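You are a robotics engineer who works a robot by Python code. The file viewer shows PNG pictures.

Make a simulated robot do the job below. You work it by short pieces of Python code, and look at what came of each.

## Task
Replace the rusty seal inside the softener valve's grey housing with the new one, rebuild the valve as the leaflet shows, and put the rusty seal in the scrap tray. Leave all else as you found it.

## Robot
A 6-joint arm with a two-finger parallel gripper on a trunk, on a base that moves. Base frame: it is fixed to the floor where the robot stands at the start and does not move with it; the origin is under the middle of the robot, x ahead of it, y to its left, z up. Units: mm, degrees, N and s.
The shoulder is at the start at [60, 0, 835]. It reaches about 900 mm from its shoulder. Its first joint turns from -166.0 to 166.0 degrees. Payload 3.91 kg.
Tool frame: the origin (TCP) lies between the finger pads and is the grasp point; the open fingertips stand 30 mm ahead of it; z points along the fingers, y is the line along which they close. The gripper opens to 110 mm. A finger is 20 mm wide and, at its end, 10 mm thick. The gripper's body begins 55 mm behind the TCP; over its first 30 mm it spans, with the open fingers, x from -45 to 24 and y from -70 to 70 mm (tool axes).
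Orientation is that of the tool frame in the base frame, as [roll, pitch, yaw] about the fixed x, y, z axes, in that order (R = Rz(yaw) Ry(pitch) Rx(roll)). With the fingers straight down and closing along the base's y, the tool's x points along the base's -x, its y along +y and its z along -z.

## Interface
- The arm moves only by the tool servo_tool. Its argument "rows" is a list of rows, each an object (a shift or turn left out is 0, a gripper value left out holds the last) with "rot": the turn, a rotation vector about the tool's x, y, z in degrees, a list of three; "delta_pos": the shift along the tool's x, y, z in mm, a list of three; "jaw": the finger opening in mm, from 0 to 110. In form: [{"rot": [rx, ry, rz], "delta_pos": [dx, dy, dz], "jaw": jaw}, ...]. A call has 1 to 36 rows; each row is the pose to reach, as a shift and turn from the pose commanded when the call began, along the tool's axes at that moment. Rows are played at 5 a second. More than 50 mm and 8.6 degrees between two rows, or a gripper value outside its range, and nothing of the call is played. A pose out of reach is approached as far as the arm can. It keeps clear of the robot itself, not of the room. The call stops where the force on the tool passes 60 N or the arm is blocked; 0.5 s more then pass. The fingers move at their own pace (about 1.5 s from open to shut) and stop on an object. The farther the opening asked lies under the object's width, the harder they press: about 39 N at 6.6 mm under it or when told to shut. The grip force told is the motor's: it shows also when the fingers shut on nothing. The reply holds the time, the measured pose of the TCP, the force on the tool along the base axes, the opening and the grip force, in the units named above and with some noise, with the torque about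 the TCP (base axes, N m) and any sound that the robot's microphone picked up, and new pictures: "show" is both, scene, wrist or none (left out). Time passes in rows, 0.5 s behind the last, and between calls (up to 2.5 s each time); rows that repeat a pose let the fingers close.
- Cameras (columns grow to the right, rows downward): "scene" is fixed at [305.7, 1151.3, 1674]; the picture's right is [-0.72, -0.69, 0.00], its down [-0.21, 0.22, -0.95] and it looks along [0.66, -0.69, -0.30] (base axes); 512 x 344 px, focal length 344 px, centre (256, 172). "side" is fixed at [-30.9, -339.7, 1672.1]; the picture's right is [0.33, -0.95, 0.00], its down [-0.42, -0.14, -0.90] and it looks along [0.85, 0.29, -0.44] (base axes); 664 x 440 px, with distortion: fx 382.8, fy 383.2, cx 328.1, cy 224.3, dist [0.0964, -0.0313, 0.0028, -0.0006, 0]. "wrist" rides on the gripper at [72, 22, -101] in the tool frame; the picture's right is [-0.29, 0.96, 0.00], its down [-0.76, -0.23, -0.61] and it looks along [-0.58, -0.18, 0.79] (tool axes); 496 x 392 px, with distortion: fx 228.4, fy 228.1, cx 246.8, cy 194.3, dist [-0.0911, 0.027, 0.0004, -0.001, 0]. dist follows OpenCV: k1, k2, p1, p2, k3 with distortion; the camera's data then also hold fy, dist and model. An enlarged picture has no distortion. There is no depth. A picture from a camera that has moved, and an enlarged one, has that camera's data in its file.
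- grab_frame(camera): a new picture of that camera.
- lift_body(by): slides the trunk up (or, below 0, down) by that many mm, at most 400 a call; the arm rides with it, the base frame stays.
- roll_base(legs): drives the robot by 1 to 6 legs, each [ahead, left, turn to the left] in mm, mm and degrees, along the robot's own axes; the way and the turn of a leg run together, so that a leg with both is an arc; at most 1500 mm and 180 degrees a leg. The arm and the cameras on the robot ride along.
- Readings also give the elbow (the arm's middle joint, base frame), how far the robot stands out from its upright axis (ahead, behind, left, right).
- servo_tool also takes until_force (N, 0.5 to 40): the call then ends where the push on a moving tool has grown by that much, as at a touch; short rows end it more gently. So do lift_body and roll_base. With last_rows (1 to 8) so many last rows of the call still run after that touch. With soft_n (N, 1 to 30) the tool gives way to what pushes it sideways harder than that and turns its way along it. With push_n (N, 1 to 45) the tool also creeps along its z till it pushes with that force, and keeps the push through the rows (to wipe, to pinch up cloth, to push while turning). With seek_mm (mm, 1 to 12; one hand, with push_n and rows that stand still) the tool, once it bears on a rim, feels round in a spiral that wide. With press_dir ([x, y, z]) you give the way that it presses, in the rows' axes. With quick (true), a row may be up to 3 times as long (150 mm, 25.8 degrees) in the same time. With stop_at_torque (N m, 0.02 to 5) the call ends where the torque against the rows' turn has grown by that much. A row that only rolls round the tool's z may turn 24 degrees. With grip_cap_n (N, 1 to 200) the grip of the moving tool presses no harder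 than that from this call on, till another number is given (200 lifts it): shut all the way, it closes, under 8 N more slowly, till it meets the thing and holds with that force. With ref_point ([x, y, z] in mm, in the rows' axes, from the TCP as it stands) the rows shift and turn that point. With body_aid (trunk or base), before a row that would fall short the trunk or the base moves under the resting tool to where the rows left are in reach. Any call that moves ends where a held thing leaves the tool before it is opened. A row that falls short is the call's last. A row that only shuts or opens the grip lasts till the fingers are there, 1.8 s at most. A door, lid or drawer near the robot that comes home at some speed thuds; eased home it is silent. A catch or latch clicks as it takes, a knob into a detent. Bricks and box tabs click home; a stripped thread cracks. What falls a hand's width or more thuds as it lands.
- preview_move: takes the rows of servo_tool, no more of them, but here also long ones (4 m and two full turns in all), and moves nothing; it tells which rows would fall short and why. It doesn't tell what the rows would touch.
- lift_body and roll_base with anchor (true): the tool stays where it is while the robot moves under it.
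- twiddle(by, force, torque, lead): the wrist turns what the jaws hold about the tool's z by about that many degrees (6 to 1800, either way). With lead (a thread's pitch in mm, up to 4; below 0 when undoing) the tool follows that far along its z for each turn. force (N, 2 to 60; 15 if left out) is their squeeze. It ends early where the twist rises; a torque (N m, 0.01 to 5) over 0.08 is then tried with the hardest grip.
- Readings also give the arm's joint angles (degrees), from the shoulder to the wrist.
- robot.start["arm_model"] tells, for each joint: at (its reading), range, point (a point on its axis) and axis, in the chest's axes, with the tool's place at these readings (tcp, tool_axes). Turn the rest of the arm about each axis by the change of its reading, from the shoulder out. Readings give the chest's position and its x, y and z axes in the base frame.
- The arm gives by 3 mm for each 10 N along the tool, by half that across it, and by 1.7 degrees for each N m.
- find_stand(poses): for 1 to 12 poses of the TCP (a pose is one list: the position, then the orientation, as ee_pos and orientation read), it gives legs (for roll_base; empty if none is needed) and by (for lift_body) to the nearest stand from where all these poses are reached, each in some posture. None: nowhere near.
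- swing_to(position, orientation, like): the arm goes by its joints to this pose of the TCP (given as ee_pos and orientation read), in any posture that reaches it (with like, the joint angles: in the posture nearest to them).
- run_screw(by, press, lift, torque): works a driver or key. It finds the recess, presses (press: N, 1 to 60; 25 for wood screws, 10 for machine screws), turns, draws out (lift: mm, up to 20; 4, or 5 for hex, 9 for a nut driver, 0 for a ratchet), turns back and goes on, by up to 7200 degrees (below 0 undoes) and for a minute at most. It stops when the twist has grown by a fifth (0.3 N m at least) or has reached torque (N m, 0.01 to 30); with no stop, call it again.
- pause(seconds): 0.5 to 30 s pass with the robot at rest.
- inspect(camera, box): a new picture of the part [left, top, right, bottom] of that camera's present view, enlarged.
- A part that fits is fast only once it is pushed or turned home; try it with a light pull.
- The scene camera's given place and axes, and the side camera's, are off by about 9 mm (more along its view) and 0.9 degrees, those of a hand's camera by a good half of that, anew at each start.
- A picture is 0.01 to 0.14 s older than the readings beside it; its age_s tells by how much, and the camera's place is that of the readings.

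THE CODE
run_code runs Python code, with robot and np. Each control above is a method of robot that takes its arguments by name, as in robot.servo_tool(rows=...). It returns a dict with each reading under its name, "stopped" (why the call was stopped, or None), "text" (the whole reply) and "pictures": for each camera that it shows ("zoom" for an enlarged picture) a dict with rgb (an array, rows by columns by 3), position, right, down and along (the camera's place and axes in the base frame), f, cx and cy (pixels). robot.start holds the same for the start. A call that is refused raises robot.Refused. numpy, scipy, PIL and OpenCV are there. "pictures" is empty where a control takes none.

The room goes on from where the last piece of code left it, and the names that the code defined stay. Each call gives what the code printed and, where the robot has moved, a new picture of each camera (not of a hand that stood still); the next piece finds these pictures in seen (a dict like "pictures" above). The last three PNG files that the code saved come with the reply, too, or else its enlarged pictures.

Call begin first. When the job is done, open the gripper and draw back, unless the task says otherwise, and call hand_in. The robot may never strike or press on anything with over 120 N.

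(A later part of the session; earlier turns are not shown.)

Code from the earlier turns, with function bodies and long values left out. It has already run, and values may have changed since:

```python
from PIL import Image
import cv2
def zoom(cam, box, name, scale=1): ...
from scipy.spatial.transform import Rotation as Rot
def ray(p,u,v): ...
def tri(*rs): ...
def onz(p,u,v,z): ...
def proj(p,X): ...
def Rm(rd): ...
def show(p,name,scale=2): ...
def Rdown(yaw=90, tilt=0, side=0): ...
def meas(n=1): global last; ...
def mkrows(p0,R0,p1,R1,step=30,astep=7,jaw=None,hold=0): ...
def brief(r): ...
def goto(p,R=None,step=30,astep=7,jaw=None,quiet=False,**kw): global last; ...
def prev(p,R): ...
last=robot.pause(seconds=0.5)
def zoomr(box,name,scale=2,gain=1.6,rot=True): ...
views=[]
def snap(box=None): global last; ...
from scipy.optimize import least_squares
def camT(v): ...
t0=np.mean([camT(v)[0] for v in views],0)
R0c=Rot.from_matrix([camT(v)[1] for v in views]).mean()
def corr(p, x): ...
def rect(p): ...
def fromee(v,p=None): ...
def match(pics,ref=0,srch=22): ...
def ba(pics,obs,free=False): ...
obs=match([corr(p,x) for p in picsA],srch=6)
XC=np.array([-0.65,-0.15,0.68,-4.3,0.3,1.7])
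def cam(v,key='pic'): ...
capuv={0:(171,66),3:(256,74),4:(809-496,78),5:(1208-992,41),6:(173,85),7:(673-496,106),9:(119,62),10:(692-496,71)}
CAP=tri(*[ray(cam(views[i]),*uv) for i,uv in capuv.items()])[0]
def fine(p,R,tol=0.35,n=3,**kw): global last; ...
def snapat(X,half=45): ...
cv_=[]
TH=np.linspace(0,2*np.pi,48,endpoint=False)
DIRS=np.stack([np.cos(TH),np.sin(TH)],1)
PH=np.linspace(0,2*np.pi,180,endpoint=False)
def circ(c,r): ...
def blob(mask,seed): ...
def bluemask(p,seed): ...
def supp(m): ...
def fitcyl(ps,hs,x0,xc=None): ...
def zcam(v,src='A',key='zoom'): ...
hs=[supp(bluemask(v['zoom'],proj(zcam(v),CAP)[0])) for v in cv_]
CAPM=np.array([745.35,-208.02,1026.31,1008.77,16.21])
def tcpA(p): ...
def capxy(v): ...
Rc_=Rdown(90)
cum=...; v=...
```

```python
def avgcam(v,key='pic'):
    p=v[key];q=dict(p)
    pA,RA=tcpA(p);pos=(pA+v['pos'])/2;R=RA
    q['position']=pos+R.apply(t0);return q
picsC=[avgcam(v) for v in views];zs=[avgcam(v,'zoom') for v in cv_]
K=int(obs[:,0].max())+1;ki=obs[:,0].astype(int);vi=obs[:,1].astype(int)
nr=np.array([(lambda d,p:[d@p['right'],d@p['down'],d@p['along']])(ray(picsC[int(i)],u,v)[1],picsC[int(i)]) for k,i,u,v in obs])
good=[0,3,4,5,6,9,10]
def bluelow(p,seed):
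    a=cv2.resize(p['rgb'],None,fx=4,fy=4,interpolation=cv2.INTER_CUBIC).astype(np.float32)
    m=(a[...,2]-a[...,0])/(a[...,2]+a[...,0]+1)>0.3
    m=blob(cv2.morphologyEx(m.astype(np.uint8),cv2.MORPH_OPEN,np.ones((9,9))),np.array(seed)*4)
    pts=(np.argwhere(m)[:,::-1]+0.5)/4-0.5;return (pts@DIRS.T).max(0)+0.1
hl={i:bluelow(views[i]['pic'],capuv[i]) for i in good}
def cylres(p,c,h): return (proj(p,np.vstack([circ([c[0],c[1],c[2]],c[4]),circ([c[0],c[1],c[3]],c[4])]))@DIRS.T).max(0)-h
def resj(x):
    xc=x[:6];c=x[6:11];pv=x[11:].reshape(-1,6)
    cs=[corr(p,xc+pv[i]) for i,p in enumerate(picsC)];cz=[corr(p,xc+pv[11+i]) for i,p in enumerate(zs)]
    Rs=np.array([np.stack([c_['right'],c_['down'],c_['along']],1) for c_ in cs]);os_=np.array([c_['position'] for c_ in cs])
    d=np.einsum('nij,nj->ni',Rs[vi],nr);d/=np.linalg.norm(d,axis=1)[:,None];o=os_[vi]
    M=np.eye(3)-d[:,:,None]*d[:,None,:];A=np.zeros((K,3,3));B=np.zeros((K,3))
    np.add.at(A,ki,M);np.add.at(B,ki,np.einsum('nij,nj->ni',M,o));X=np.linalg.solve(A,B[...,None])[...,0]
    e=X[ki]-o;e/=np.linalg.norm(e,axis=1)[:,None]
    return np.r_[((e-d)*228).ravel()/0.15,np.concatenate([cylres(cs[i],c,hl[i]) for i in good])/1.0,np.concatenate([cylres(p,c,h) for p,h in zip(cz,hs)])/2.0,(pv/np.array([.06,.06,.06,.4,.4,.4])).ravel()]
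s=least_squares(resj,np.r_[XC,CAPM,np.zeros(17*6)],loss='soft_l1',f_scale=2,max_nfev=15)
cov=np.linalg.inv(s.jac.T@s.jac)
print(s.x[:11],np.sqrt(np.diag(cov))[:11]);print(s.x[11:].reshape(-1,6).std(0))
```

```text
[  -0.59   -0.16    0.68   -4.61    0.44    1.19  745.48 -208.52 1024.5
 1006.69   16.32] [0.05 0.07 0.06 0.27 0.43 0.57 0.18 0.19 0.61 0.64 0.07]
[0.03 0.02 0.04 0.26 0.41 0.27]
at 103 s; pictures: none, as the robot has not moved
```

```python
XC=s.x[:6].copy();CAPM=s.x[6:11].copy();PV=s.x[11:].reshape(-1,6)
from scipy.ndimage import map_coordinates
def C(v,key='zoom'): return corr(avgcam(v,key),XC)
def edgepts(p,c,r,rng=6,ang=None,sig=1.0,minv=1.5,sign=0,chan=None):
    P=circ(c,r);uv=proj(p,P);uo=proj(p,circ(c,r+0.2));t=np.roll(uv,-1,0)-np.roll(uv,1,0);n=np.stack([t[:,1],-t[:,0]],1);n/=np.linalg.norm(n,axis=1)[:,None]
    n*=np.sign((n*(uo-uv)).sum(1))[:,None]
    a=cv2.GaussianBlur(p['rgb'].astype(np.float32),(0,0),sig)
    if chan is not None:a=chan(a)[...,None]
    ss=np.arange(-rng,rng+.01,.25);Q=uv[:,None,:]+ss[None,:,None]*n[:,None,:]
    prof=np.stack([map_coordinates(a[...,k],[Q[...,1],Q[...,0]],order=1,mode='nearest') for k in range(a.shape[2])],-1)
    g=np.gradient(prof,axis=1)*4
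    g=np.linalg.norm(g,axis=2) if sign==0 else sign*g.mean(2)
    k=g.argmax(1);ok=(g.max(1)>minv)&(k>0)&(k<len(ss)-1)
    H,Wd=p['rgb'].shape[:2];ok&=(uv[:,0]>rng)&(uv[:,0]<Wd-rng)&(uv[:,1]>rng)&(uv[:,1]<H-rng)
    if ang is not None:
        # angle measured from the direction toward the camera
        d=p['position'][:2]-np.array(c[:2]);a0=np.arctan2(d[1],d[0]);da=np.degrees(np.abs((PH-a0+np.pi)%(2*np.pi)-np.pi))
        ok&=(da>=ang[0])&(da<=ang[1])
    return Q[np.arange(len(k)),k][ok]
def backz(p,uv,z):
    d=p['along']+((uv[:,0]-p['cx'])/p['f'])[:,None]*p['right']+((uv[:,1]-p['cy'])/p['f'])[:,None]*p['down']
    return p['position']+d*((z-p['position'][2])/d[:,2])[:,None]
def fitcirc(ps,x0,free=(0,1,2,3),rngs=(10,5,3),**kw):
    x=np.array(x0,float);free=list(free)
    for rng in rngs:
        E=[edgepts(p,x[:3],x[3],rng,**kw) for p in ps]
        def res(y):
            w=x.copy();w[free]=y
            return np.concatenate([np.linalg.norm(backz(p,e,w[2])[:,:2]-w[:2],axis=1)-w[3] for p,e in zip(ps,E)])
        s_=least_squares(res,x[free],loss='cauchy',f_scale=0.15);x[free]=s_.x
    return x,float(np.median(np.abs(s_.fun))),len(s_.fun)
def overlay(p,circs,scale=2,gain=1.5,pts=()):
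    a=np.clip(cv2.resize(p['rgb'],None,fx=scale,fy=scale,interpolation=cv2.INTER_CUBIC).astype(float)*gain,0,255).astype(np.uint8)
    for c_ in circs:
        for u,w in proj(p,circ(c_[:3],c_[3]))[::3]: cv2.circle(a,(int((u+.5)*scale),int((w+.5)*scale)),1,(0,255,0),-1)
    for X in pts:
        u,w=proj(p,X)[0];cv2.drawMarker(a,(int((u+.5)*scale),int((w+.5)*scale)),(255,255,0),cv2.MARKER_CROSS,10,1)
    return a
def save(ims,name,cols=2):
    ims=list(ims);h=max(i.shape[0] for i in ims);w=max(i.shape[1] for i in ims)
    ims=[np.pad(i,((0,h-i.shape[0]),(0,w-i.shape[1]),(0,0))) for i in ims]
    cols=min(cols,len(ims))
    while len(ims)%cols: ims.append(ims[0]*0)
    Image.fromarray(np.vstack([np.hstack(ims[i:i+cols]) for i in range(0,len(ims),cols)])).save(name+'.png')
cz=[corr(p,XC+PV[11+i]) for i,p in enumerate(zs)]
HT=fitcirc(cz,[745.5,-208.5,1000,27],ang=(0,120),rngs=(14,8,4,3));print(HT)
save([overlay(cz[i],[HT[0]]) for i in (0,3)],'a')
# commanded pose bookkeeping
CP=np.array([744.3,-206.9,1077.2]);CR=Rdown(90)*Rot.from_rotvec([-0.04,0.22,-0.2],degrees=True)
def resync():
    global CP,CR,last
    v=snap();pA,RA=tcpA(v['pic']);CP=(pA+v['pos'])/2;CR=RA;return CP
def mv(p=None,R=None,step=30,astep=7,jaw=None,hold=0,quiet=False,**kw):
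    global CP,CR,last
    p=CP.copy() if p is None else np.array(p,float);R=CR if R is None else R
    rows=mkrows(CP,CR,p,R,step,astep,jaw,hold);assert len(rows)<=36,len(rows)
    last=r=robot.servo_tool(rows=rows,**kw)
    if not quiet or r['stopped']:brief(r)
    if r['stopped'] or 'commanded pose is now' in r['text'] or 'push_n' in kw or 'soft_n' in kw or 'short' in r['text']:
        CP=np.array(r['ee_pos'],float);CR=Rm(r);print('  (aim reset to measured)',r['stopped'])
    else: CP=p;CR=R
    return r
mv([745,-150,1120],Rdown(90));mv([1200,-120,1050],Rdown(90));mv([1440,-135,960],Rdown(120))
sv1=snapat([1452,-136,866],40)
save([overlay(C(sv1),[])],'b')
```

```text
(array([ 745.52, -208.37,  999.21,   26.94]), 0.16130213077960143, 666)
pos [745.7, -149.6, 1120.2] ori [179.9, -0.1, 90.2] F [-0.3, 0.3, -0.2] T [-0.01, 0.05, 0.01] open 110.0 grip 0.0 | []
pos [1200.8, -118.2, 1049.8] ori [-180.0, 0.0, 90.1] F [-0.4, -0.5, 0.4] T [-0.02, -0.03, 0.02] open 110.0 grip 0.0 | []
pos [1440.4, -137.9, 960.5] ori [179.9, 0.1, 120.0] F [-0.4, 0.0, -0.4] T [0.01, -0.02, 0.0] open 110.0 grip 0.1 | []
at 111 s; pictures: scene, wrist, side, a.png, b.png
```

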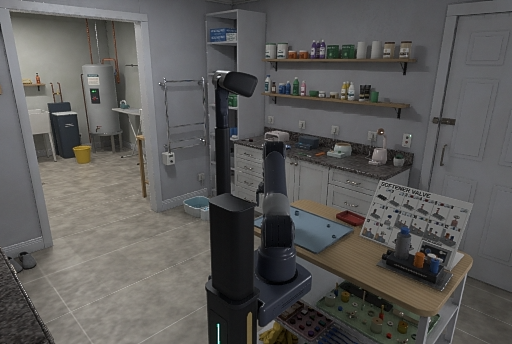

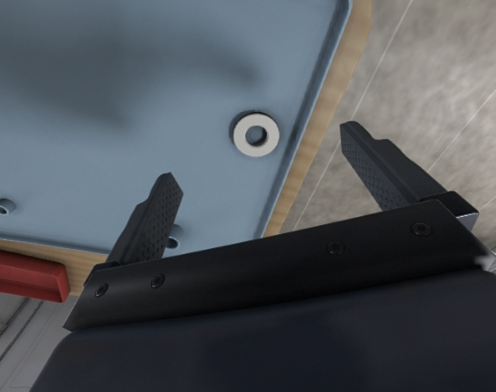

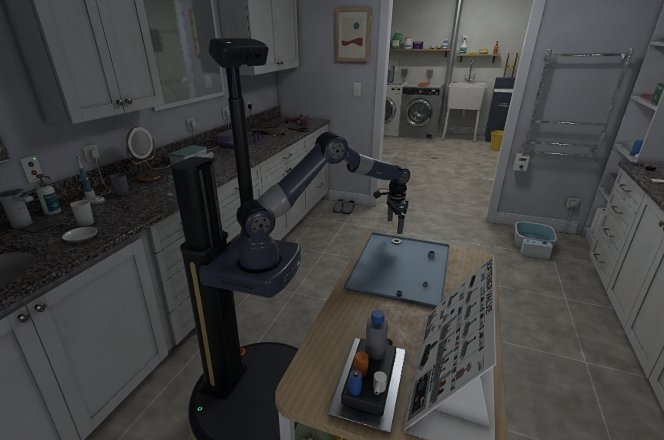

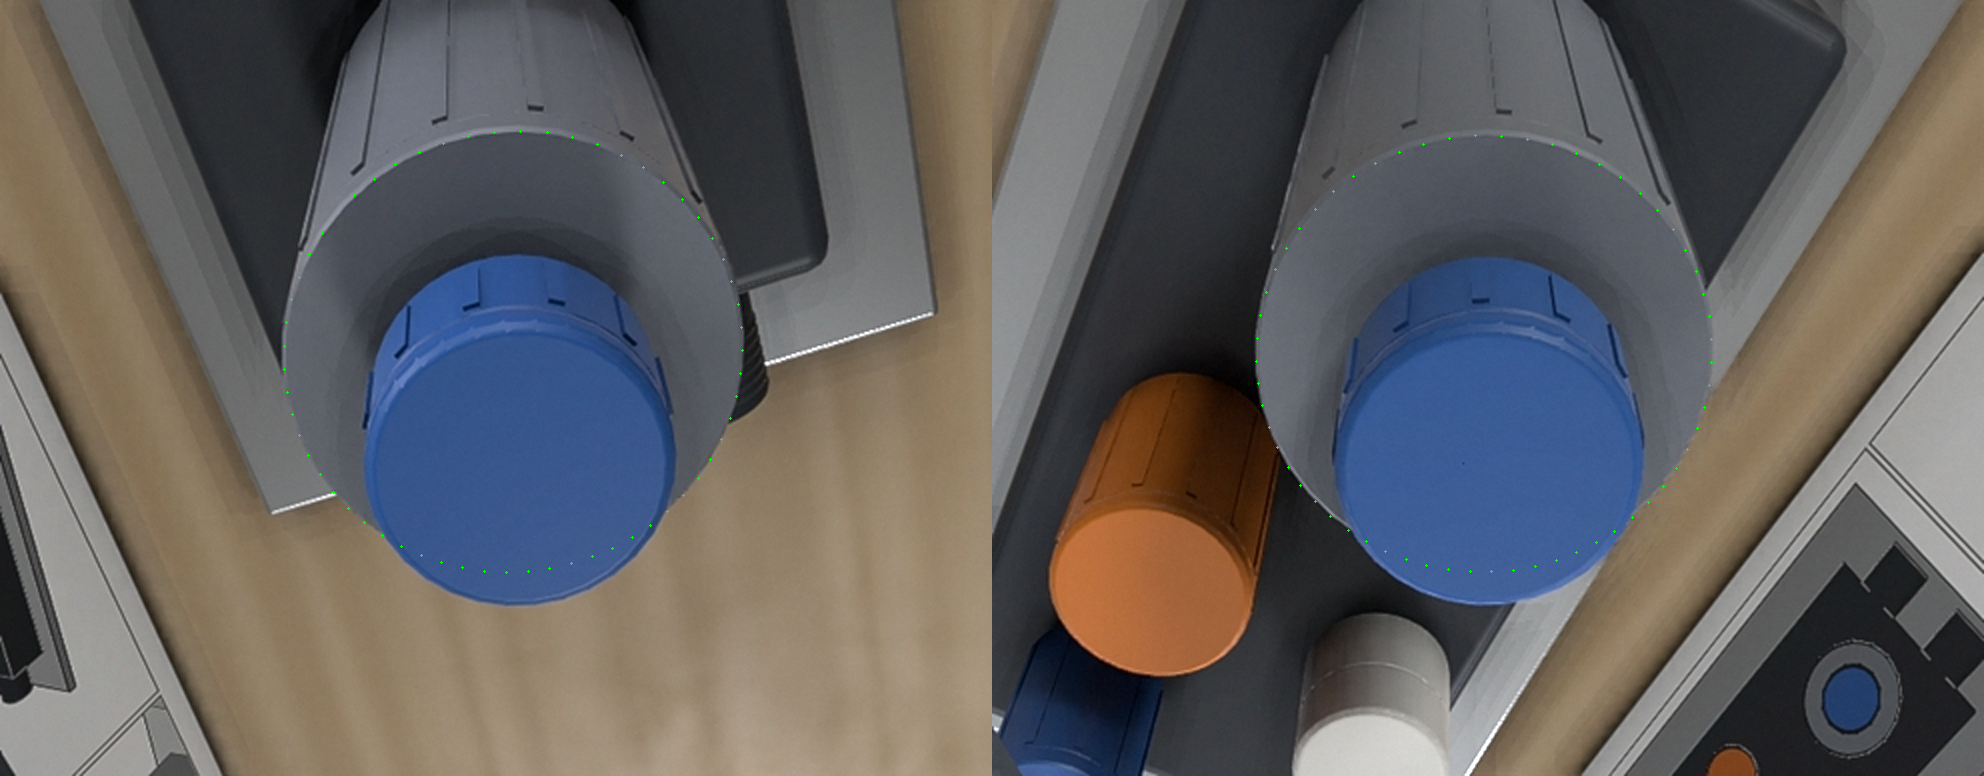

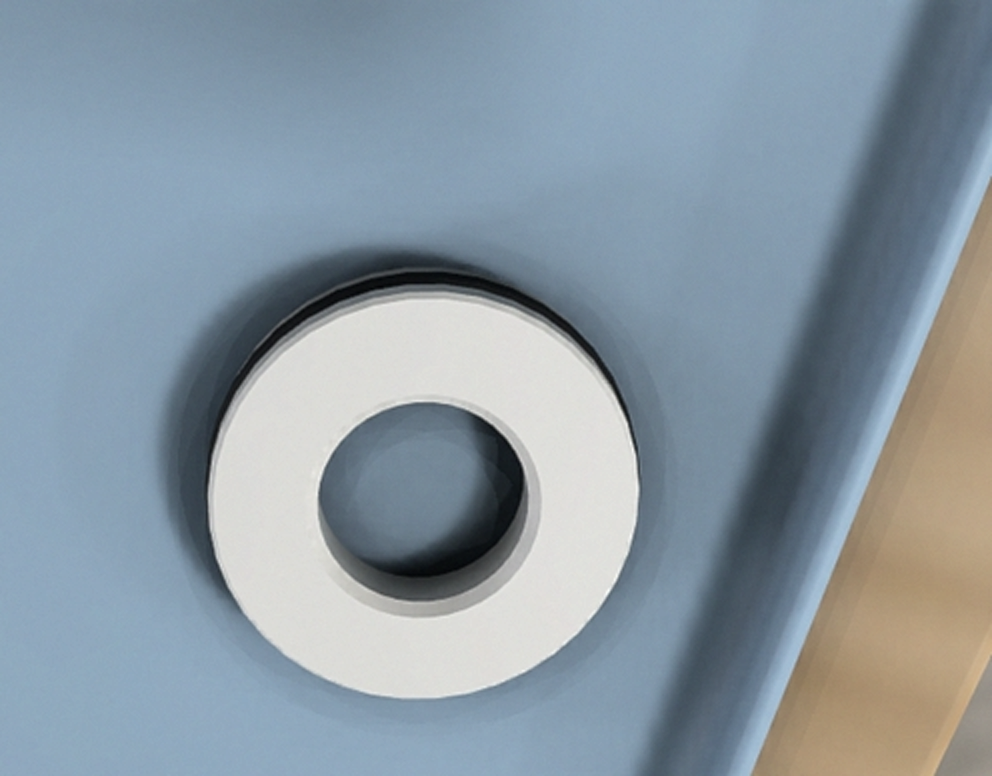

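```python
X=onz(C(sv1),212,249,866);print(X)
svs=[sv1]
for yaw in (200,60):
    mv([X[0],X[1],950],Rdown(yaw),quiet=True);svs.append(snapat(X,40))
SE=fitcirc([C(v) for v in svs],[X[0],X[1],866,20],rngs=(25,12,5,3),ang=(70,180),sign=-1);print(SE)
save([overlay(C(v),[SE[0]],gain=1) for v in svs[1:]],'a')
mv([1250,-130,950],Rdown(90),jaw=40)
mv([1250,-130,903])
r=mv([1250,-130,880],step=2,until_force=3)
```

```text
[1447.27 -147.39  866.  ]
(array([1447.37, -148.75,  863.59,   20.99]), 0.07821609219451098, 298)
pos [1248.9, -130.2, 950.9] ori [179.6, 0.1, 90.2] F [0.8, -0.5, 0.2] T [0.0, -0.02, 0.01] open 40.5 grip 0.1 | []
pos [1249.9, -129.1, 903.0] ori [179.7, 0.2, 90.1] F [-0.3, 0.1, 0.2] T [0.01, 0.0, 0.0] open 40.5 grip 0.0 | []
pos [1249.2, -129.6, 884.5] ori [179.7, 0.2, 90.1] F [1.1, -0.4, -0.2] T [0.01, -0.01, 0.01] open 40.5 grip 0.0 | ["stopped in row 12: the force on the tool changed by as much as was asked; the commanded pose now lies on the row's line, as far along as the tool got"]
  (aim reset to measured) stopped in row 12: the force on the tool changed by as much as was asked; the commanded pose now lies on the row's line, as far along as the tool got
at 125 s; pictures: scene, wrist, side, a.png
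```

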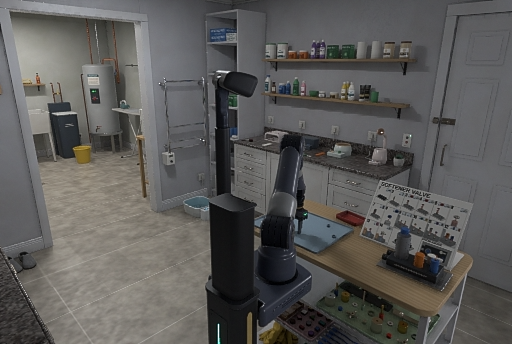

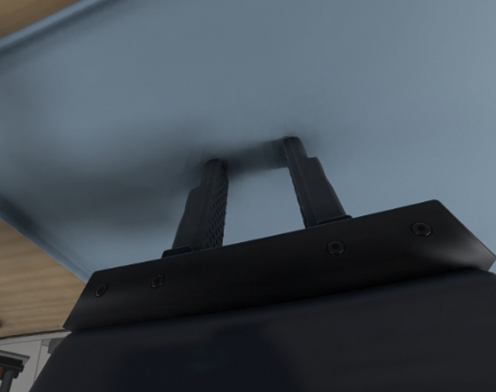

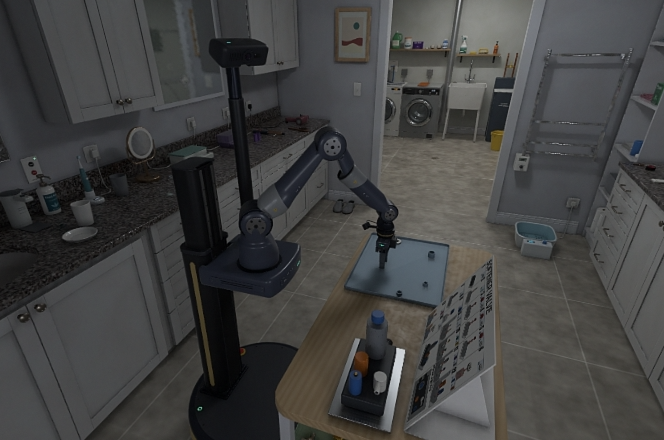

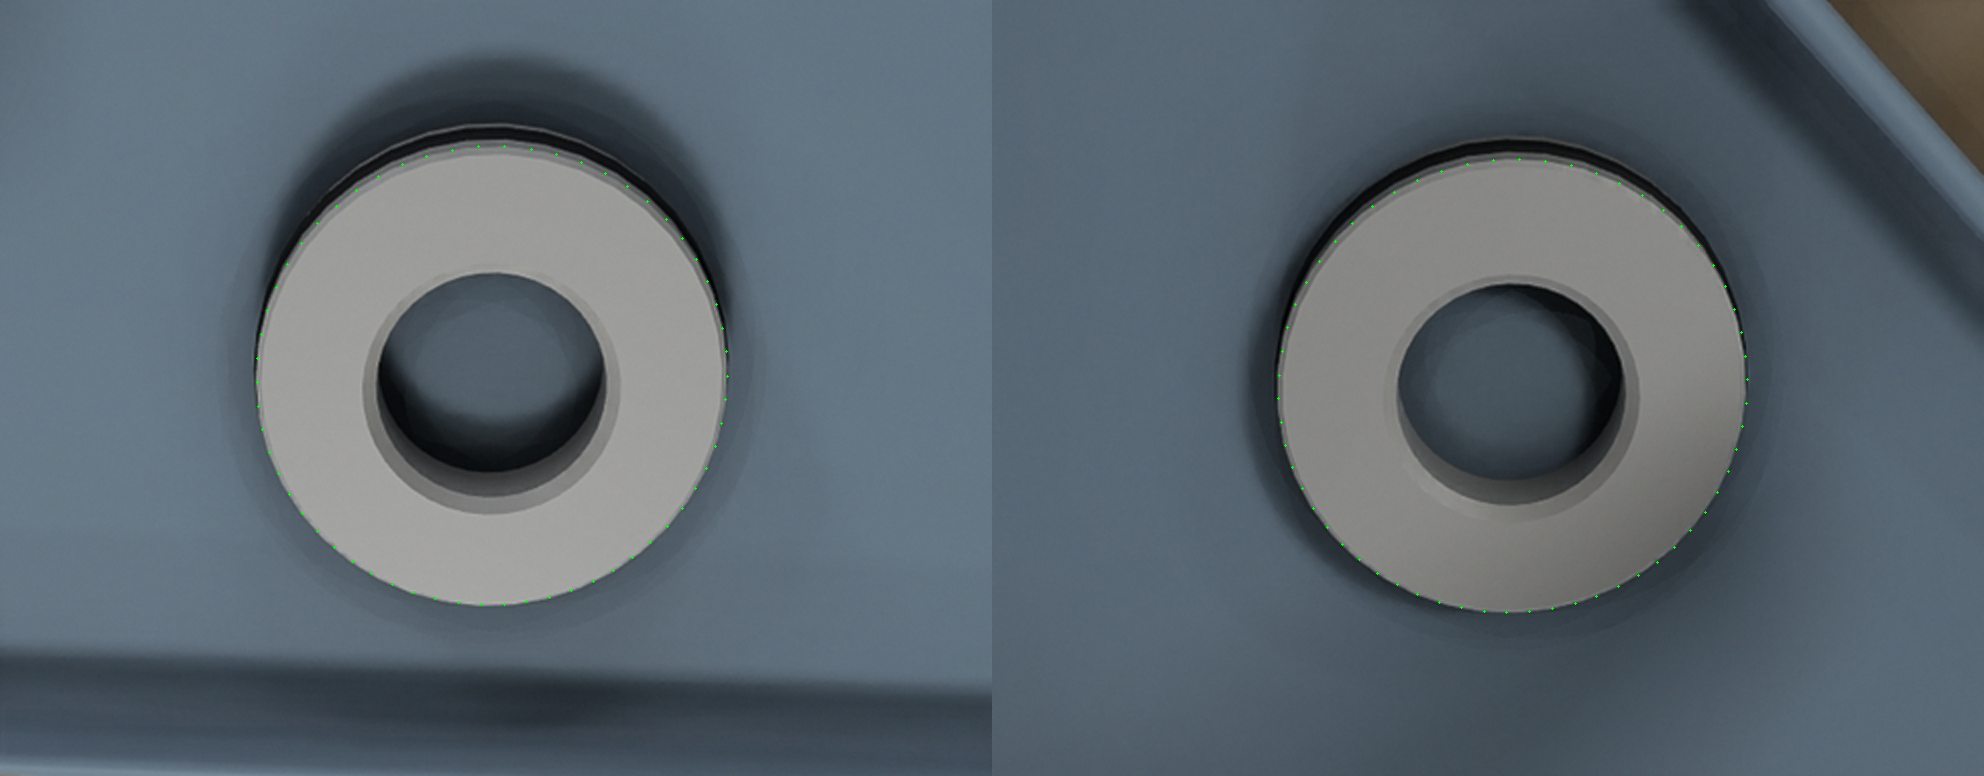

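```python
CP=np.array([1250,-130,884.5]);CR=Rdown(90)
def mv(p=None,R=None,step=30,astep=7,jaw=None,hold=0,quiet=False,**kw):
    global CP,CR,last
    p=CP.copy() if p is None else np.array(p,float);R=CR if R is None else R
    rows=mkrows(CP,CR,p,R,step,astep,jaw,hold);assert len(rows)<=36,len(rows)
    last=r=robot.servo_tool(rows=rows,**kw)
    if not quiet or r['stopped']:brief(r)
    if "lies on the row's line" in r['text'] and np.linalg.norm(p-CP)>0:
        d=(p-CP)/np.linalg.norm(p-CP);CP=CP+d*((np.array(r['ee_pos'])-CP)@d)
    elif r['stopped'] or 'commanded pose is now' in r['text'] or 'push_n' in kw or 'soft_n' in kw or 'short' in r['text']:
        CP=np.array(r['ee_pos'],float);CR=Rm(r);print('  (aim reset to measured)',r['stopped'])
    else: CP=p;CR=R
    return r
def toolcam(p):
    # the picture's camera in the tool frame
    q=dict(p);q['position']=t0.copy();q['right'],q['down'],q['along']=R0c.as_matrix().T;return corr(q,XC)
v=snap([180,110,340,236]);print(tcpA(v['pic'])[0],v['pos'],last['wrist_force'])
T=toolcam(v['zoom']);o=last['opening']/2
a=overlay(T,[],gain=2.5,pts=[(x,y,z) for x in(-10,10) for y in (-o,o) for z in (30,20,0)])
save([a],'a')
mv([1250,-130,1000],quiet=True);mv([900,-170,1100],quiet=True);mv([745.5,-208.5,1080],jaw=60)
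```

```text
[1250.27 -130.93  884.4 ] [1249.2 -129.6  884.6] [-0.3, 0.5, 0.5]
pos [746.0, -208.5, 1078.9] ori [179.9, 0.4, 90.2] F [-0.4, -1.0, 0.4] T [-0.04, -0.04, -0.02] open 60.4 grip 0.1 | []
at 133 s; pictures: scene, wrist, side, a.png
```

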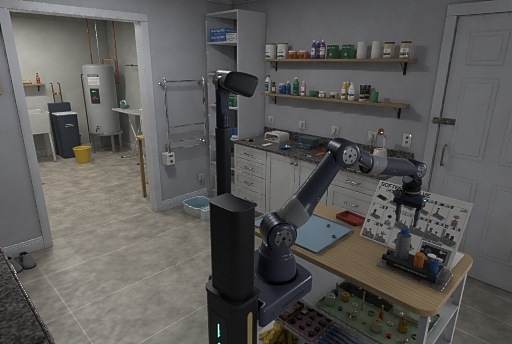

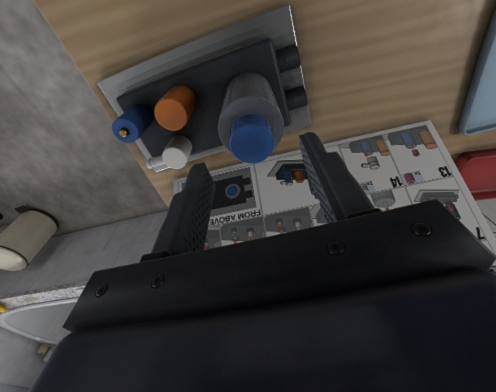

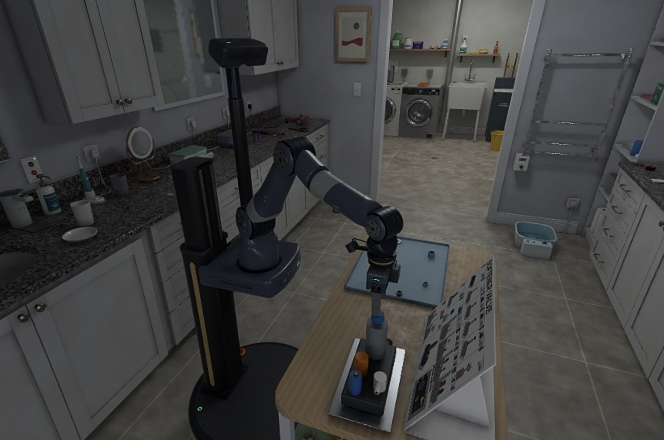

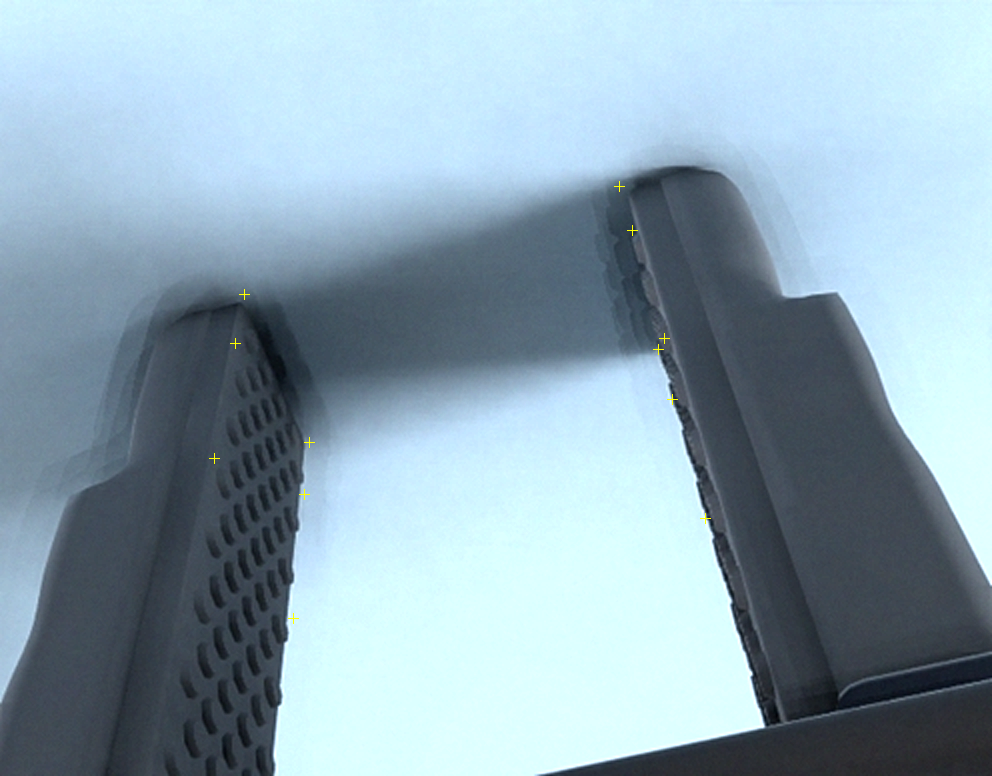

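```python
AX=np.array([745.5,-208.45])
mv([*AX,1039],step=10,until_force=6)
v=snapat([*AX,1012],55);c=capxy(v)
def capfit(v):
    p=C(v);h=supp(bluemask(v['zoom'],proj(p,CAPM[:3])[0]))
    s_=least_squares(lambda y:cylres(p,[y[0],y[1],y[2],y[2]-(CAPM[2]-CAPM[3]),CAPM[4]],h),CAPM[:3],loss='soft_l1')
    s2=least_squares(lambda y:cylres(p,[y[0],y[1],*CAPM[2:]],h),CAPM[:2],loss='soft_l1')
    return s_.x,s2.x
def tcp(v):
    pA,RA=tcpA(v['pic']);return (pA+v['pos'])/2,RA
print(capfit(v),tcp(v)[0]);cap_pre=v
save([overlay(C(v),[[*CAPM[:3],CAPM[4]]],pts=[[*tcp(v)[0][:2],CAPM[2]]])],'a')
```

```text
pos [745.7, -209.9, 1037.8] ori [179.9, 0.4, 90.2] F [-0.1, 0.4, -0.1] T [-0.02, -0.01, 0.0] open 60.4 grip 0.0 | []
(array([ 745.07, -208.8 , 1025.57]), array([ 744.92, -209.33])) [ 745.33 -209.85 1039.13]
at 136 s; pictures: scene, wrist, side, a.png
```

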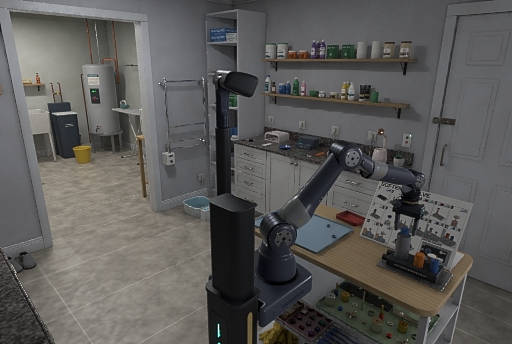

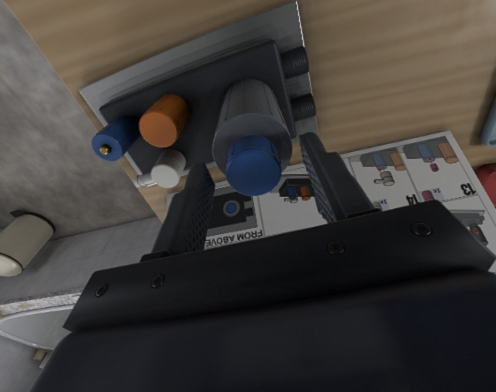

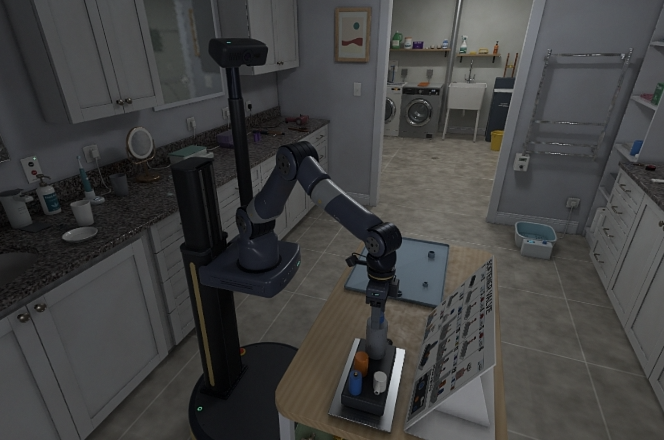

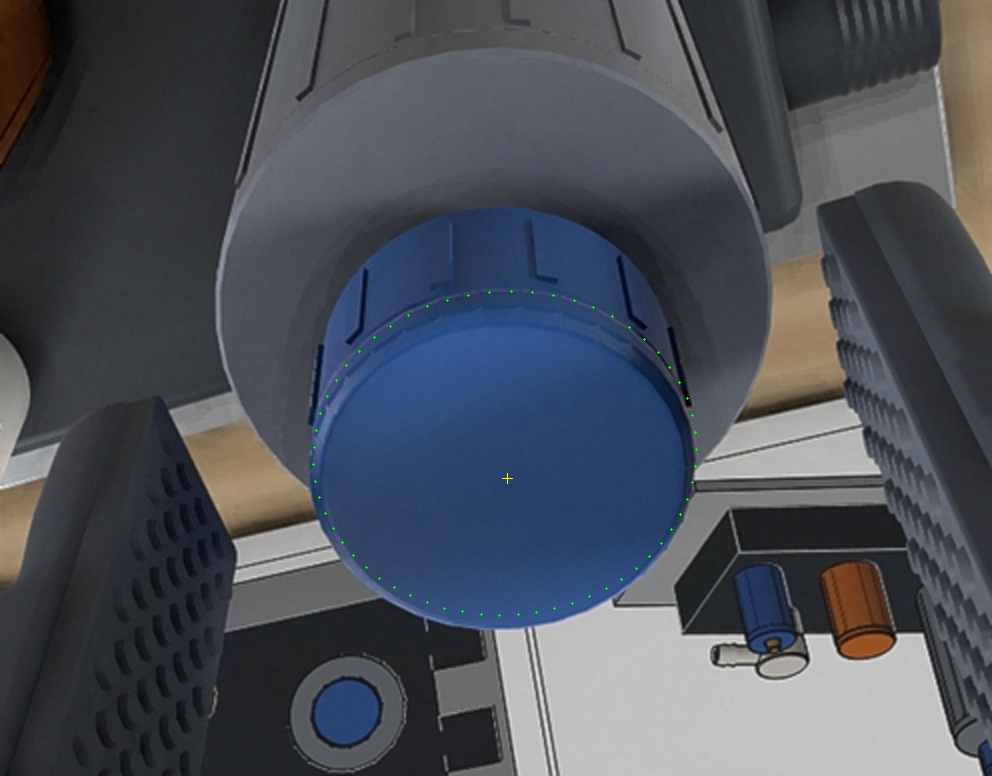

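```python
def grip(n=15,**kw):
    global last
    last=robot.servo_tool(rows=[{'jaw':0}]*1,grip_cap_n=n,**kw)
    last=robot.pause(seconds=0.8);brief(last);return last
def openj(w,n=3):
    global last
    last=robot.servo_tool(rows=[{'jaw':w}]*n);brief(last);return last
mv([745.3,-207.9,1039],jaw=40,hold=3)
grip(15)
v=snapat([*AX,1012],55);cap_in=v;print(capfit(v),tcp(v)[0],CP)
for dz in (2,3,5):
    r=mv(CP+[0,0,dz],step=1,until_force=8)
    if r['stopped']:break
v=snapat([*AX,1018],55)
p=robot.inspect(camera='scene',box=[380,205,430,260])['pictures']['zoom']
save([overlay(C(v),[]),overlay(p,[])],'a')
```

```text
pos [745.5, -206.6, 1037.0] ori [179.9, 0.3, 90.1] F [-0.2, 0.1, 0.0] T [-0.01, 0.01, -0.03] open 40.4 grip 0.0 | ['mean force: [-0.08, -0.13, -0.05]']
pos [746.0, -208.8, 1038.6] ori [179.9, 0.2, 90.1] F [-0.3, -0.3, -1.2] T [0.0, -0.01, 0.0] open 32.6 grip 13.6 | ['mean force: [-0.01, -0.17, 0.05]']
(array([ 745.37, -206.31, 1028.47]), array([ 745.32, -208.63])) [ 745.45 -208.17 1038.82] [ 745.3 -207.9 1039. ]
pos [744.5, -209.1, 1038.5] ori [179.9, 0.2, 90.1] F [-0.3, 0.7, -0.2] T [-0.01, 0.01, -0.01] open 32.6 grip 13.2 | []
pos [744.6, -209.2, 1038.6] ori [179.9, 0.1, 90.1] F [-0.2, 1.3, -6.9] T [0.0, 0.05, 0.01] open 32.6 grip 14.2 | []
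pos [745.5, -209.2, 1047.6] ori [179.9, 0.2, 90.1] F [-0.4, 1.0, -0.2] T [-0.02, 0.03, -0.05] open 32.6 grip 13.3 | ['heard: pop']
at 143 s; pictures: scene, wrist, side
```

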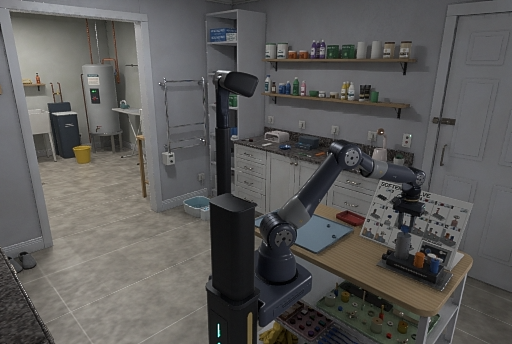

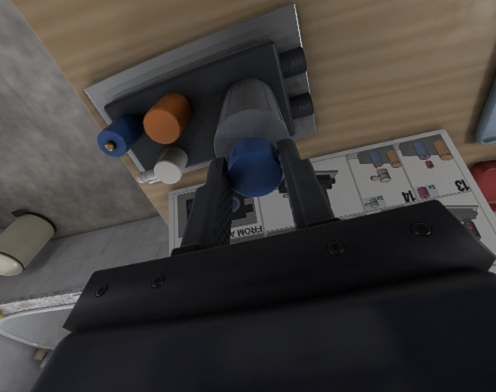

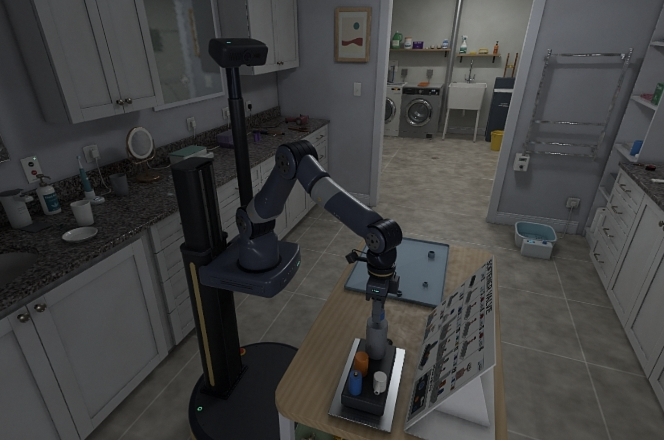

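```python
r=mv(CP+[0,0,25],step=4,until_force=6)
v=snapat([*AX,1030],60);cap_up=v
p=robot.inspect(camera='scene',box=[380,205,430,260])['pictures']['zoom']
save([overlay(C(v),[]),overlay(p,[])],'cap_up')
```

```text
pos [745.9, -206.9, 1071.5] ori [179.9, 0.2, 90.1] F [0.1, 0.2, -0.6] T [-0.01, 0.0, 0.01] open 32.6 grip 13.4 | []
at 146 s; pictures: scene, wrist, side
```

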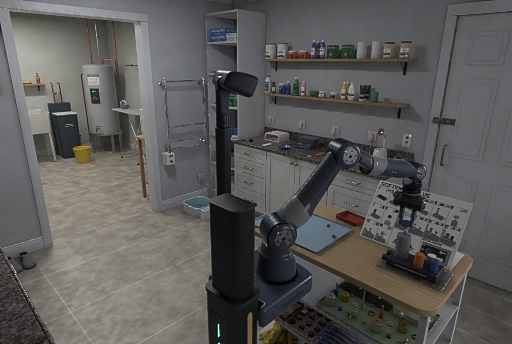

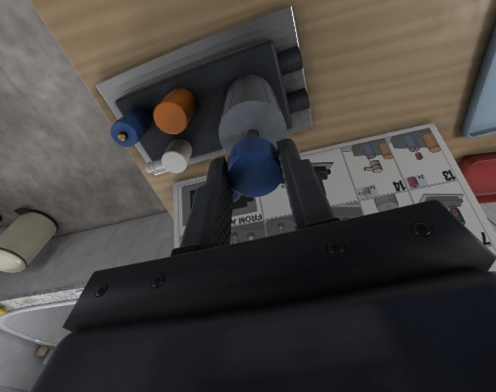

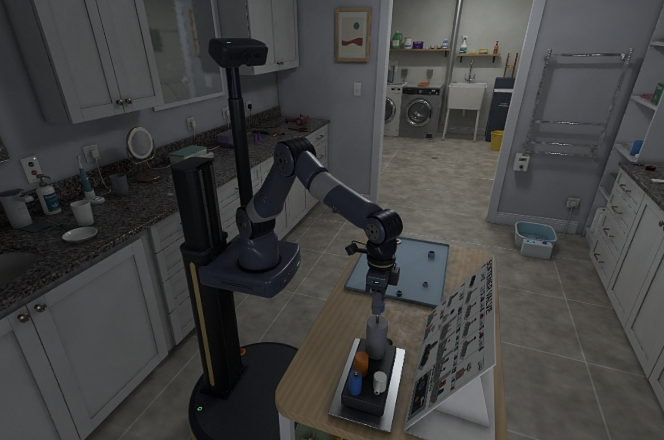

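View /workdir/runs/start0/cap_up.png

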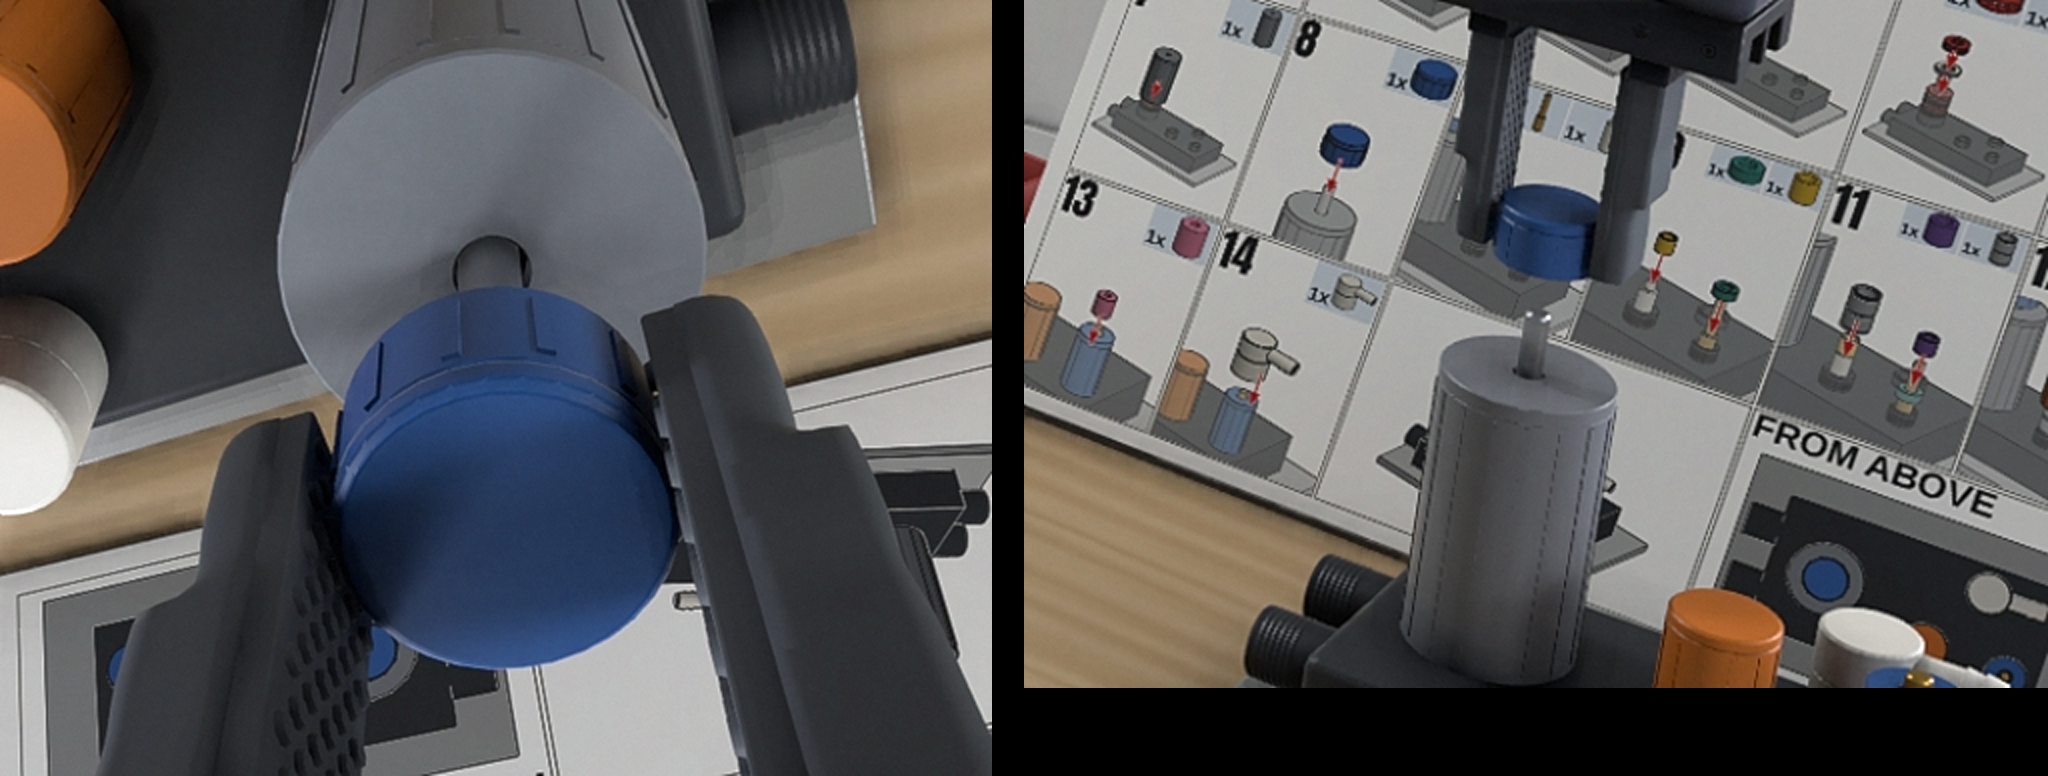

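```python
def save(ims,name,cols=2):
    ims=list(ims);h=max(i.shape[0] for i in ims);w=max(i.shape[1] for i in ims)
    ims=[np.pad(i,((0,h-i.shape[0]),(0,w-i.shape[1]),(0,0))) for i in ims]
    cols=min(cols,len(ims))
    while len(ims)%cols: ims.append(ims[0]*0)
    im=Image.fromarray(np.vstack([np.hstack(ims[i:i+cols]) for i in range(0,len(ims),cols)]))
    k=min(1,1600/max(im.size))
    if k<1: im=im.resize((int(im.width*k),int(im.height*k)),Image.LANCZOS)
    im.save(name+'.png')
def capin(v):
    T=toolcam(v['zoom']);h=supp(bluemask(v['zoom'],proj(T,[0,0,15])[0]))
    s_=least_squares(lambda y:cylres(T,[y[0],y[1],y[2],y[2]+17.8,CAPM[4]],h),[0,0,14],loss='soft_l1',f_scale=.5);return s_.x
print(capin(cap_pre),capin(cap_in),capin(cap_up))
mv([800,-160,1090],quiet=True);mv([1390,-75,1000],quiet=True);mv([1390,-75,896],quiet=True)
r=mv([1390,-75,880],step=1.5,until_force=2.5);print(CP)
P_cap=CP.copy()
openj(55);v=snapat(CP-[0,0,25],55);cap_tray=v;print(capin(v))
mv(CP+[0,0,90],quiet=True)
save([overlay(C(v),[])],'a')
```

```text
[ 1.26 -0.23 13.49] [ 1.86 -0.12 10.45] [ 1.84 -0.67  9.37]
pos [1388.6, -75.5, 887.7] ori [179.9, 0.2, 90.1] F [-0.5, -0.4, 0.4] T [0.02, 0.03, 0.0] open 32.6 grip 13.1 | ["stopped in row 8: the force on the tool changed by as much as was asked; the commanded pose now lies on the row's line, as far along as the tool got"]
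[1390.   -75.   887.7]
pos [1390.3, -75.9, 886.4] ori [-180.0, 0.2, 90.1] F [0.2, -0.4, -0.3] T [0.02, -0.02, -0.03] open 55.5 grip 0.1 | ['mean force: [0.26, -0.11, 0.08]']
[ 1.23  0.85 12.63]
at 158 s; pictures: scene, wrist, side, a.png
```

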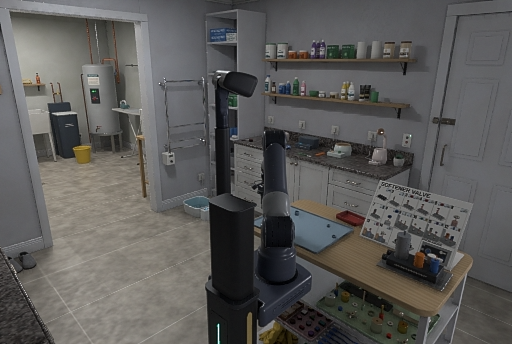

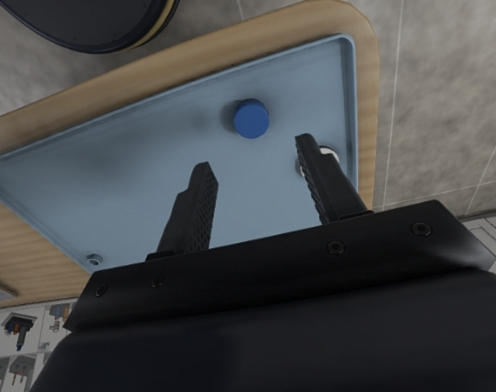

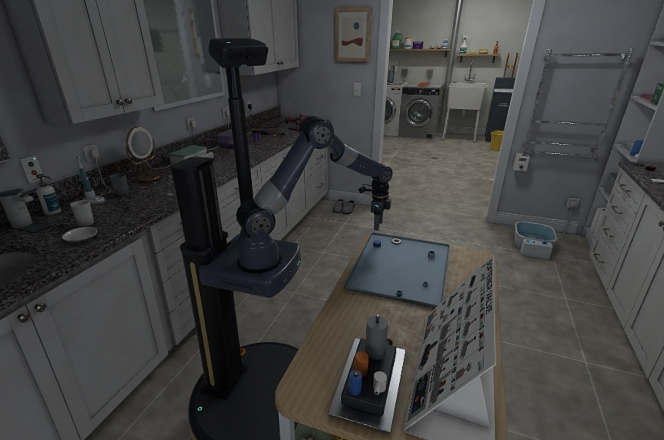

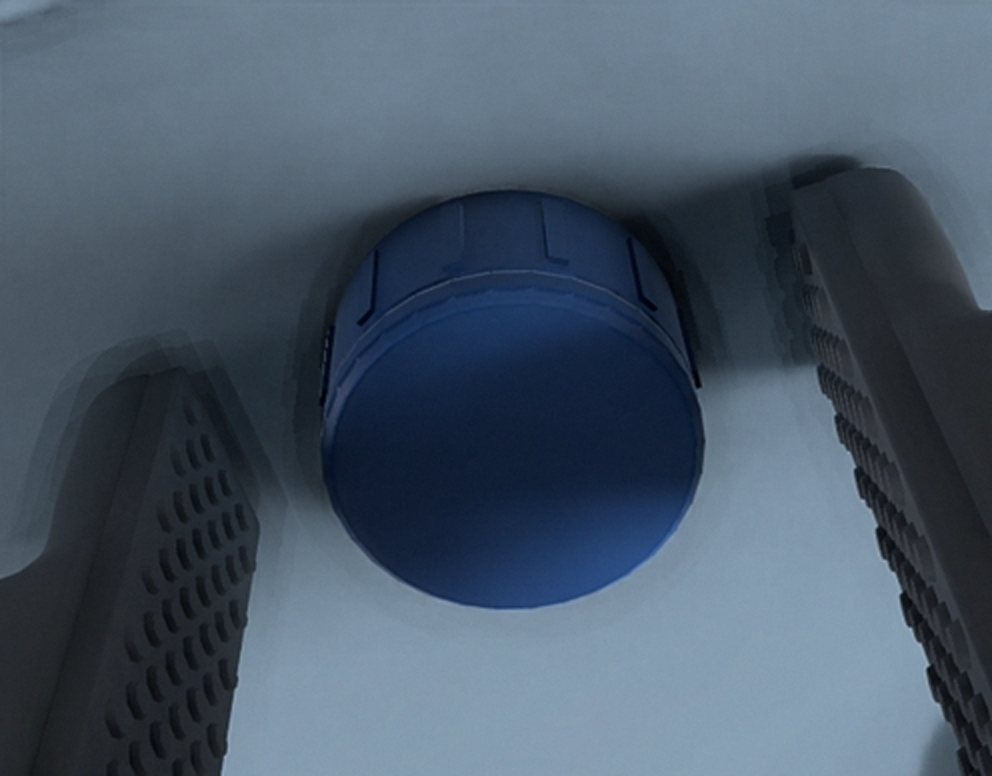

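```python
mv([1200,-130,1080],quiet=True,jaw=76);mv([*AX,1080],quiet=True)
hv=[]
for yaw in (0,170,90):
    mv([*AX,1065],Rdown(yaw),quiet=True);hv.append(snapat([*AX,1005],35))
save([overlay(C(v),[]) for v in hv],'a')
for v in hv: print(fitcirc([C(v)],HT[0],free=(0,1),ang=(0,180),rngs=(10,4,3)),tcp(v)[0])
```

```text
(array([ 745.65, -208.39,  999.21,   26.94]), 0.06844439558671311, 133) [ 745.99 -207.59 1064.27]
(array([ 745.33, -208.15,  999.21,   26.94]), 0.06704475981765512, 117) [ 746.37 -208.94 1063.86]
(array([ 745.71, -208.38,  999.21,   26.94]), 0.10086193065157367, 138) [ 746.38 -209.08 1064.38]
at 178 s; pictures: scene, wrist, side, a.png
```

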